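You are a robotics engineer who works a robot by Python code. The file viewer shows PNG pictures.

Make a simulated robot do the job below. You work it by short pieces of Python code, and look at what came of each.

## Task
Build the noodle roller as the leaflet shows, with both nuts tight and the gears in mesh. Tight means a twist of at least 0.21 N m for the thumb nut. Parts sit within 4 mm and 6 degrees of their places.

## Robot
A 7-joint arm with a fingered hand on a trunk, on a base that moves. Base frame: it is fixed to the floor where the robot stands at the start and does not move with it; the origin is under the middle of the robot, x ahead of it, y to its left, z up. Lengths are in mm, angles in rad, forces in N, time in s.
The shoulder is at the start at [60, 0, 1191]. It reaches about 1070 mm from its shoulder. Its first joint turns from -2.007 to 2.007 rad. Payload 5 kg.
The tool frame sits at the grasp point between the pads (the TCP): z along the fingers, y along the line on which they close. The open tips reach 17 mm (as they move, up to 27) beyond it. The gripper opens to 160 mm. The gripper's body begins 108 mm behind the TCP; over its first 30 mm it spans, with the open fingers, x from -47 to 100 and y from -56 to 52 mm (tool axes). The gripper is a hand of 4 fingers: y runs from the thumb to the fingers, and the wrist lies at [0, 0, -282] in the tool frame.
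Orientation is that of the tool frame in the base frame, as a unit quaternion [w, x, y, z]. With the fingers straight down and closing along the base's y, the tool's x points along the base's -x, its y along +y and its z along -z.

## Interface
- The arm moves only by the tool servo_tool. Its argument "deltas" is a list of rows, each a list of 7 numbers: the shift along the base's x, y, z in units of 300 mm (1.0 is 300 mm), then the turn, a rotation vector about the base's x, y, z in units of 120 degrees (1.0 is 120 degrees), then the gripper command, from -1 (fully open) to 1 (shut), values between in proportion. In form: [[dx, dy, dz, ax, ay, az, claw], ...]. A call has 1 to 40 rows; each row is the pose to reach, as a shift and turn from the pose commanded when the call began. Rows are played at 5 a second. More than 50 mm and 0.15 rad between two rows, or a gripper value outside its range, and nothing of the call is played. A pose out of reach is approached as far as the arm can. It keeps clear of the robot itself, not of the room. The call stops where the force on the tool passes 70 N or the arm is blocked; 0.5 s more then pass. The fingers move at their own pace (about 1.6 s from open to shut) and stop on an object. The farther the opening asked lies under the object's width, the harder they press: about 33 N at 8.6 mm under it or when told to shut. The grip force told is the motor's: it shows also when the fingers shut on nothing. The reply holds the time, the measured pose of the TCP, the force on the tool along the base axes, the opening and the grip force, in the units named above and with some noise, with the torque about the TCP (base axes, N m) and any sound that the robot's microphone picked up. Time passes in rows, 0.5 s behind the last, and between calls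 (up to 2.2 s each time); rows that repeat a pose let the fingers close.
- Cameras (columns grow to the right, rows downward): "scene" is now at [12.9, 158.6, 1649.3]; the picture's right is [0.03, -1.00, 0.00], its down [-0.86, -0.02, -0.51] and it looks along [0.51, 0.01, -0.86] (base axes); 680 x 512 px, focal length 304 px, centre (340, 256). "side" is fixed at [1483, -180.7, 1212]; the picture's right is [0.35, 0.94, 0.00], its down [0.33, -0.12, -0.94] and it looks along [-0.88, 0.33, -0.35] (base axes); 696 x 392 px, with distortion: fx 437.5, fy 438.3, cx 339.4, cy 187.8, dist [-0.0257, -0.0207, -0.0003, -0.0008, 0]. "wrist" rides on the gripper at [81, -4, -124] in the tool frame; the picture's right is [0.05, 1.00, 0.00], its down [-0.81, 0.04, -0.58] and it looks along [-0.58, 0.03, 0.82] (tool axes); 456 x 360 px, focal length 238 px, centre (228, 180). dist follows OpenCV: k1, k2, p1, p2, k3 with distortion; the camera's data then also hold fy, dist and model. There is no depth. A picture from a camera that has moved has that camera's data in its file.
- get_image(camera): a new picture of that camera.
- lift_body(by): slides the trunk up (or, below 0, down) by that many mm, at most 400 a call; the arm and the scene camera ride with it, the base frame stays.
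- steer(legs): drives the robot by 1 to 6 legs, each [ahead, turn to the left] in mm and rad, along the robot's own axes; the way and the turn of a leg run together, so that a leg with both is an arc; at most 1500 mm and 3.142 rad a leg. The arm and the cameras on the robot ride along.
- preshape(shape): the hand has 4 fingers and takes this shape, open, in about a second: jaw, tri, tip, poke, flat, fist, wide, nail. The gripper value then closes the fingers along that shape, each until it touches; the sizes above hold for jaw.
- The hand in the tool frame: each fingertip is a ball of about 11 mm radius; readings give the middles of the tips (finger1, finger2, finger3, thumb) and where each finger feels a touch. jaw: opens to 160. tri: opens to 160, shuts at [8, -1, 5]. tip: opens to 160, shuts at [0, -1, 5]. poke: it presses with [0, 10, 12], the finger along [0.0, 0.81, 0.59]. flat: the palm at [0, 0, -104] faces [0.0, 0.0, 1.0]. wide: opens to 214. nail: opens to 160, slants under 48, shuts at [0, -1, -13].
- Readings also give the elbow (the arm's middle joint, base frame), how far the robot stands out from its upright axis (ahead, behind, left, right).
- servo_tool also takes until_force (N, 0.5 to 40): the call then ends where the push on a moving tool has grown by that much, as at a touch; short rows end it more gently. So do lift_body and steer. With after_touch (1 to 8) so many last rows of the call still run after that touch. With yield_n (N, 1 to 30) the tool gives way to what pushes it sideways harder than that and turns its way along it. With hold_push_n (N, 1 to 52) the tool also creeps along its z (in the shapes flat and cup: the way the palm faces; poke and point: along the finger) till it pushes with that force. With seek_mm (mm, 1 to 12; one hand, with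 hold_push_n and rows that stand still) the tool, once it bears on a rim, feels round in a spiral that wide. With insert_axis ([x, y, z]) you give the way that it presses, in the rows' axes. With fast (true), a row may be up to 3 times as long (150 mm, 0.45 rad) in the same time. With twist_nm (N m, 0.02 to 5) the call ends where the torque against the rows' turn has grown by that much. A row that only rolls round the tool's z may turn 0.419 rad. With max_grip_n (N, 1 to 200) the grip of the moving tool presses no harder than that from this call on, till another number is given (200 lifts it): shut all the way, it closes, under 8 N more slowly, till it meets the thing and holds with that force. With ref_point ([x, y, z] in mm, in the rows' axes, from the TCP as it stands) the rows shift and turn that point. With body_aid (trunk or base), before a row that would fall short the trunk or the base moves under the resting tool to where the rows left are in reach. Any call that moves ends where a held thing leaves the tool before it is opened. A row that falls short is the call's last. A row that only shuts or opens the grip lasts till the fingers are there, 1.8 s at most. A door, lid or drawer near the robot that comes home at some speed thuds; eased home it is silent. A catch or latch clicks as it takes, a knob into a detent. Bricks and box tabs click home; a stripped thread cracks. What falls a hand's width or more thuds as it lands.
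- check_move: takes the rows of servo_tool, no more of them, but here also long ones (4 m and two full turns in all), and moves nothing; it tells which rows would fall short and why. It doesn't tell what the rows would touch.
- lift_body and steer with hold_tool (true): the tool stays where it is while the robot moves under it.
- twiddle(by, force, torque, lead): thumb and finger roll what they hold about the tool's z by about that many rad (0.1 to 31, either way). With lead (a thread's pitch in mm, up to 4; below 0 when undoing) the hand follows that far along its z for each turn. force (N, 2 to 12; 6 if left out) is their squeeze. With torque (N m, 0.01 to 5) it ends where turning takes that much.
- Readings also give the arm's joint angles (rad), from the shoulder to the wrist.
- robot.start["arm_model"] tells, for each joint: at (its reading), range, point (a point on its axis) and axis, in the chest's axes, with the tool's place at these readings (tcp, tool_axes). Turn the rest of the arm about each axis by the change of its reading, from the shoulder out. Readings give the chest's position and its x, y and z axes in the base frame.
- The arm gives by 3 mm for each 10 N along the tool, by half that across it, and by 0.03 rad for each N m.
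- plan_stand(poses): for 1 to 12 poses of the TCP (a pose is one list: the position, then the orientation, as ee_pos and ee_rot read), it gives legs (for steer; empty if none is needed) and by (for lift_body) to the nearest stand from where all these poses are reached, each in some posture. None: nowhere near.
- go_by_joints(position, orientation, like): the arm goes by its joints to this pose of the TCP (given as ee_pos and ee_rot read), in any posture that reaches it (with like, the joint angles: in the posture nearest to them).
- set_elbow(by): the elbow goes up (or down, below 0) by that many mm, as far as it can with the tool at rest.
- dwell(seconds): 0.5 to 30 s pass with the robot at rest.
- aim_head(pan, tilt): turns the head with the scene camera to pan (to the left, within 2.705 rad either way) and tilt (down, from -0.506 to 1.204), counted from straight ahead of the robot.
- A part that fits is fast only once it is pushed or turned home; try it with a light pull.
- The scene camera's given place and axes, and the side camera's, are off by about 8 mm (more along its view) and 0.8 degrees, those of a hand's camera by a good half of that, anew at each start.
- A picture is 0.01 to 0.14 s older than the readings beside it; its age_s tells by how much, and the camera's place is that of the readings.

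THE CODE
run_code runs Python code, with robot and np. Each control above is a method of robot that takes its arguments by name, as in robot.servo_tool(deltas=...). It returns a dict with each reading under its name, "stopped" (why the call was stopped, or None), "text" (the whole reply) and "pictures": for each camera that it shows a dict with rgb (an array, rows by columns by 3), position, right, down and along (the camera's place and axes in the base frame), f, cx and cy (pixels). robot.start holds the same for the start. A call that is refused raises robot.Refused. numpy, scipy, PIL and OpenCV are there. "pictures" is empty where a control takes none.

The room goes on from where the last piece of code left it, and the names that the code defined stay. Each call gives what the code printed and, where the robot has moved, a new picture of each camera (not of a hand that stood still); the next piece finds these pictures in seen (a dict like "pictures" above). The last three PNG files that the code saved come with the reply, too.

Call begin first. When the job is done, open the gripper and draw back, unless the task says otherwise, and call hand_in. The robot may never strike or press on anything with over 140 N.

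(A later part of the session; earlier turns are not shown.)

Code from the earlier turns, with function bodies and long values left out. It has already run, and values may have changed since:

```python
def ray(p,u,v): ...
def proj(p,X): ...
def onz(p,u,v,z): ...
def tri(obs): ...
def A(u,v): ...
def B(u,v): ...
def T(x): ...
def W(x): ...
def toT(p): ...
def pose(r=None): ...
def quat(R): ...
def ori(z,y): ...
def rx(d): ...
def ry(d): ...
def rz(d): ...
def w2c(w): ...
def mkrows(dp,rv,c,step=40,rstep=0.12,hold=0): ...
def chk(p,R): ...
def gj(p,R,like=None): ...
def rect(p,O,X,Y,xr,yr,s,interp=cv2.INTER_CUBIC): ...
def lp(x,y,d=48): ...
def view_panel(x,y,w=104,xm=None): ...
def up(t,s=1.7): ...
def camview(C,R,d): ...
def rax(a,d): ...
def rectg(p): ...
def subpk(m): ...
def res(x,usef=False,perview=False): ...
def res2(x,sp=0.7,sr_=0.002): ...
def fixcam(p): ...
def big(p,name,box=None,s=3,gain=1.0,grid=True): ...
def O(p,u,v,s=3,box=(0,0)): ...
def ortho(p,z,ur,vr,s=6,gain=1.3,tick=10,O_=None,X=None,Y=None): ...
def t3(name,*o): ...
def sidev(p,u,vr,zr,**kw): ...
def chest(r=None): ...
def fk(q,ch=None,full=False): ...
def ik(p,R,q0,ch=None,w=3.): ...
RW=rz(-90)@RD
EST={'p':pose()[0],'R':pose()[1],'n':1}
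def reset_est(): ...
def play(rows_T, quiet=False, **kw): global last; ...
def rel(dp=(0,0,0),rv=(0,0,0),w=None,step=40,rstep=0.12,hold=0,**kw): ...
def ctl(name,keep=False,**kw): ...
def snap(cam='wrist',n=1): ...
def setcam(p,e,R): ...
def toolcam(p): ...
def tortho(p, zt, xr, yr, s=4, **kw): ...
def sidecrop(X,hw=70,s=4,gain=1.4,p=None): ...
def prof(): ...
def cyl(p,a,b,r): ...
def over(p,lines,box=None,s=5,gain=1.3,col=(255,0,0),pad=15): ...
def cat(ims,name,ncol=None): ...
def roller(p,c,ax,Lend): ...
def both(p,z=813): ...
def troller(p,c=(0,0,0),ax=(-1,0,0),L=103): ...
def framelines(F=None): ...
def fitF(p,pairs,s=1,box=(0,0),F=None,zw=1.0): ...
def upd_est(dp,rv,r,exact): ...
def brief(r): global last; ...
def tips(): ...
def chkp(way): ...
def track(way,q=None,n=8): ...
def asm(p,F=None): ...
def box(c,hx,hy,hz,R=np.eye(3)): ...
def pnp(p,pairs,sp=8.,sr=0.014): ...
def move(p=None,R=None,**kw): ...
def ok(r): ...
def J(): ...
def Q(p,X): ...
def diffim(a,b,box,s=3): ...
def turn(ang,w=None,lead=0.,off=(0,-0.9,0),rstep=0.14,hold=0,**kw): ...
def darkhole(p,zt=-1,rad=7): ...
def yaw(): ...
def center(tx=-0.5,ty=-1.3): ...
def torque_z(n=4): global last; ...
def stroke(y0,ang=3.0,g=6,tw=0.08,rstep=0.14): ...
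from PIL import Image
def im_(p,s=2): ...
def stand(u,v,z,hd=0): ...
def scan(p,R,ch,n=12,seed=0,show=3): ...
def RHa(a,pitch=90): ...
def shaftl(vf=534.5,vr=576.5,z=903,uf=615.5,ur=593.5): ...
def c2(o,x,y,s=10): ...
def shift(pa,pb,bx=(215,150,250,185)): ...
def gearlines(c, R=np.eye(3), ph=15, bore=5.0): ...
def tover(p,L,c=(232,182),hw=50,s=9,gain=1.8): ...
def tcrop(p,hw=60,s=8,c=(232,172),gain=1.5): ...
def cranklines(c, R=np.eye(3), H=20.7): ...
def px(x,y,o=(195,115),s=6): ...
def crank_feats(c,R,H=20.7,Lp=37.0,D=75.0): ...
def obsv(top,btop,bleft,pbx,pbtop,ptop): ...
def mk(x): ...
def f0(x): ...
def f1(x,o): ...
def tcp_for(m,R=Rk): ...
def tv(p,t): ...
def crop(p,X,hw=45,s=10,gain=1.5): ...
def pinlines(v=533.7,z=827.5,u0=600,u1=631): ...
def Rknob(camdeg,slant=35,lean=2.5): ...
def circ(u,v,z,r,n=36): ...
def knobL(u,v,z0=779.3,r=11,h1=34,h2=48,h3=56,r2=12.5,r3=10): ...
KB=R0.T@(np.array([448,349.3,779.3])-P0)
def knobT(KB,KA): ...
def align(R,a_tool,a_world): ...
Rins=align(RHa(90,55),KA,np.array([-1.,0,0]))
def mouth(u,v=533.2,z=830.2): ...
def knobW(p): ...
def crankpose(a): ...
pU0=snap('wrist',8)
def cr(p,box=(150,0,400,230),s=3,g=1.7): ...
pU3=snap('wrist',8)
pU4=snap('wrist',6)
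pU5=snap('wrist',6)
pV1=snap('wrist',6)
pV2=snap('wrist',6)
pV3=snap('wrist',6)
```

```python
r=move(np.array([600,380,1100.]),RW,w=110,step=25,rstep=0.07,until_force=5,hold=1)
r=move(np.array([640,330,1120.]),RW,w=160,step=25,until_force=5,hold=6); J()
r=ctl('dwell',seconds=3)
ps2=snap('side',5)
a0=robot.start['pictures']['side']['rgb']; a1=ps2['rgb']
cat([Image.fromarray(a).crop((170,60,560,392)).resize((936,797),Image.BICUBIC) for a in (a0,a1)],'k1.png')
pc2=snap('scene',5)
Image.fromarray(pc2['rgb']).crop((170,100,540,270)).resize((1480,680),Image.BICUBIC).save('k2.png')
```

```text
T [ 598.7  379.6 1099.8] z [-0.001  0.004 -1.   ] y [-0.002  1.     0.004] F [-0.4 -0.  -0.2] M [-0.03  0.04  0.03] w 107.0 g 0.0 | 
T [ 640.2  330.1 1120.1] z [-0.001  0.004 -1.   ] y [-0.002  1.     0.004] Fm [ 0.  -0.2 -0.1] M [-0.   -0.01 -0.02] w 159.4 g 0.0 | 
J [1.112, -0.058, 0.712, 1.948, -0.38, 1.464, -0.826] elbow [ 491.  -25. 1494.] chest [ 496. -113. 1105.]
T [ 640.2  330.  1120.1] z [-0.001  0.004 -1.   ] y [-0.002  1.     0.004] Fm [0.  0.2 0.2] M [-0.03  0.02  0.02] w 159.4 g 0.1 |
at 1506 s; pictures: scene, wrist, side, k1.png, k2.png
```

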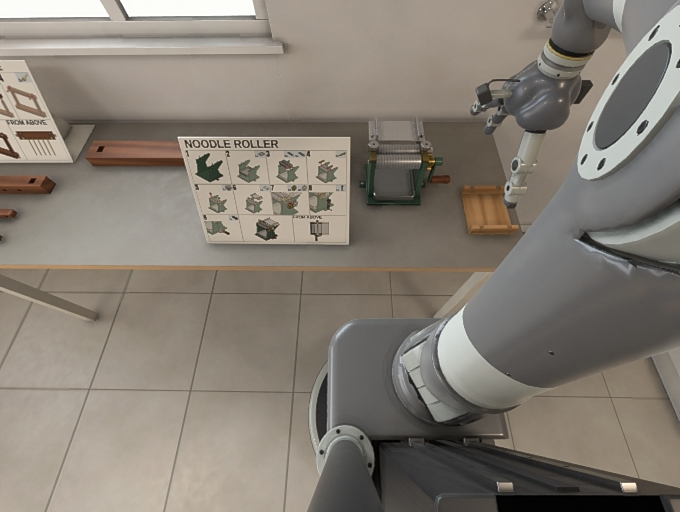

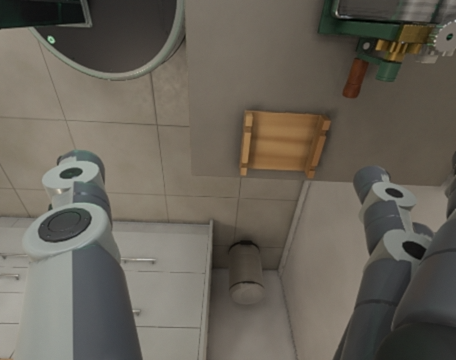

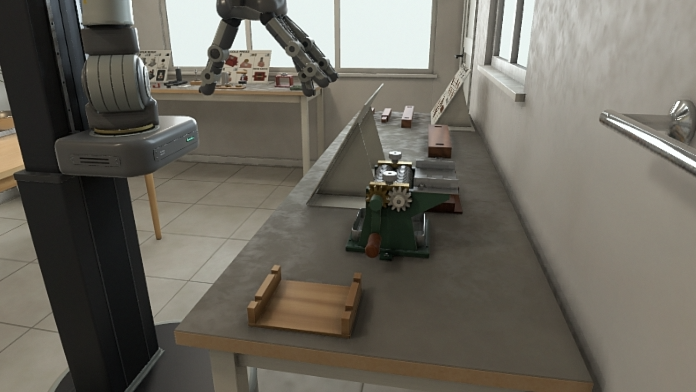

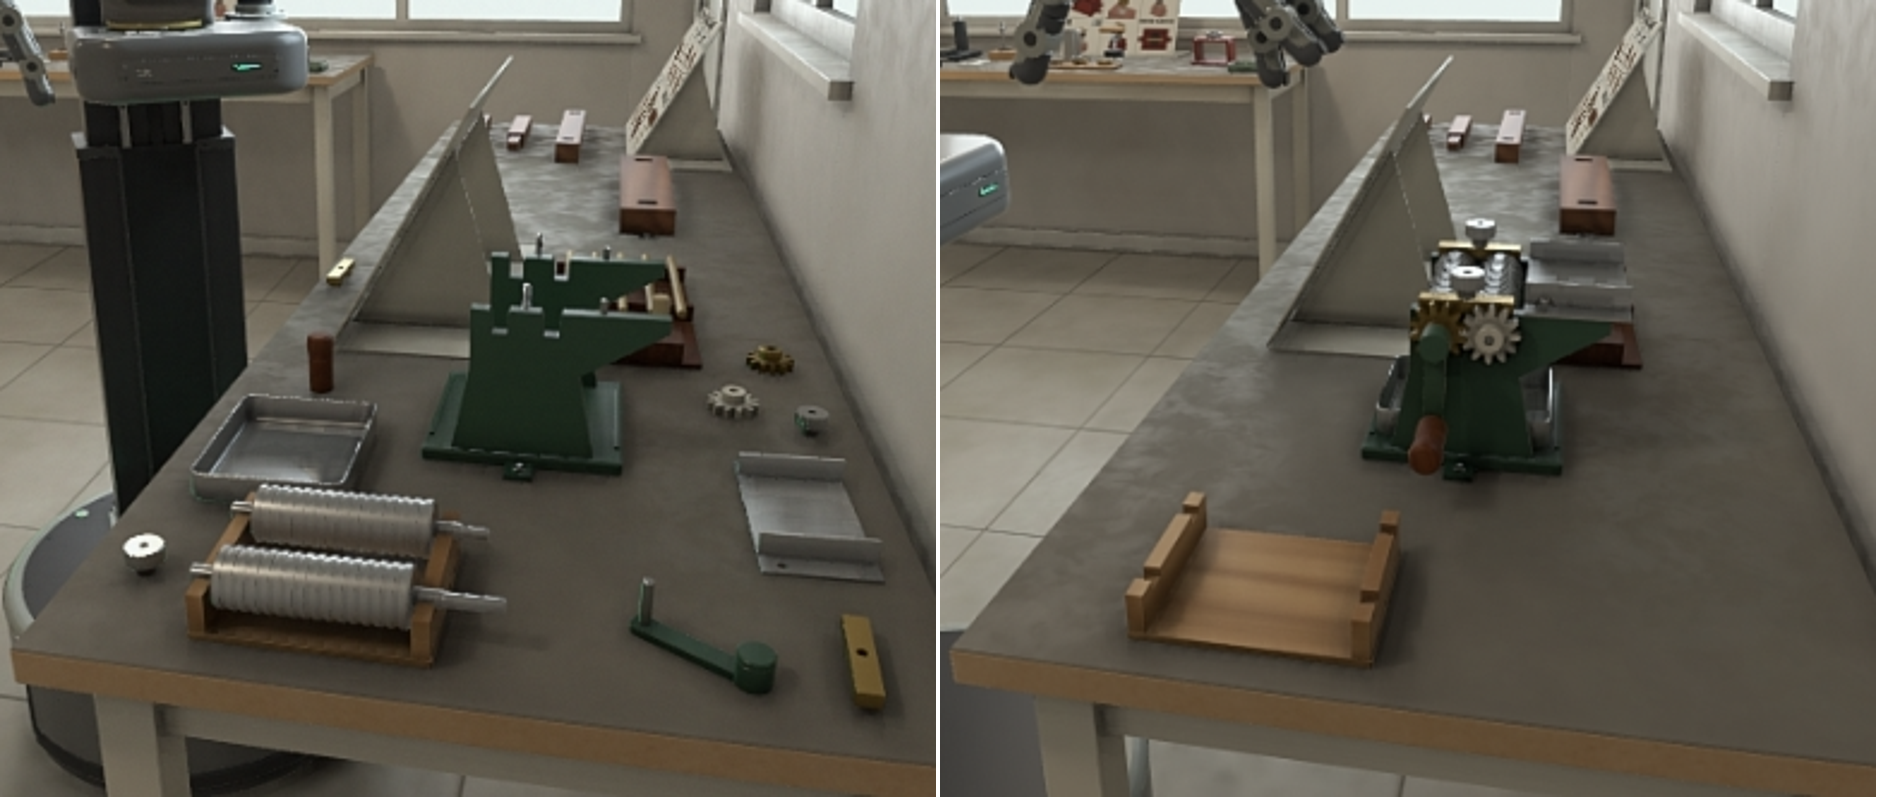

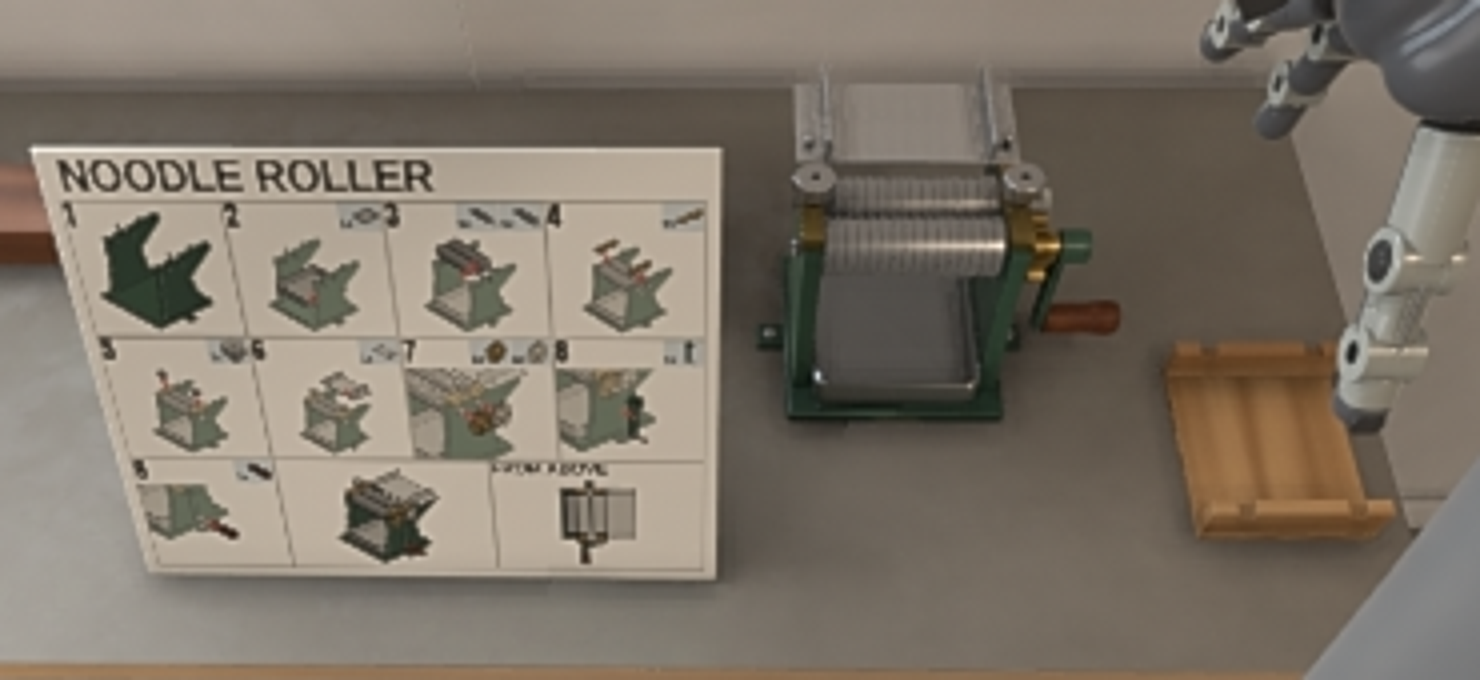

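Request:
hand_in()

```text
Handed in.
```

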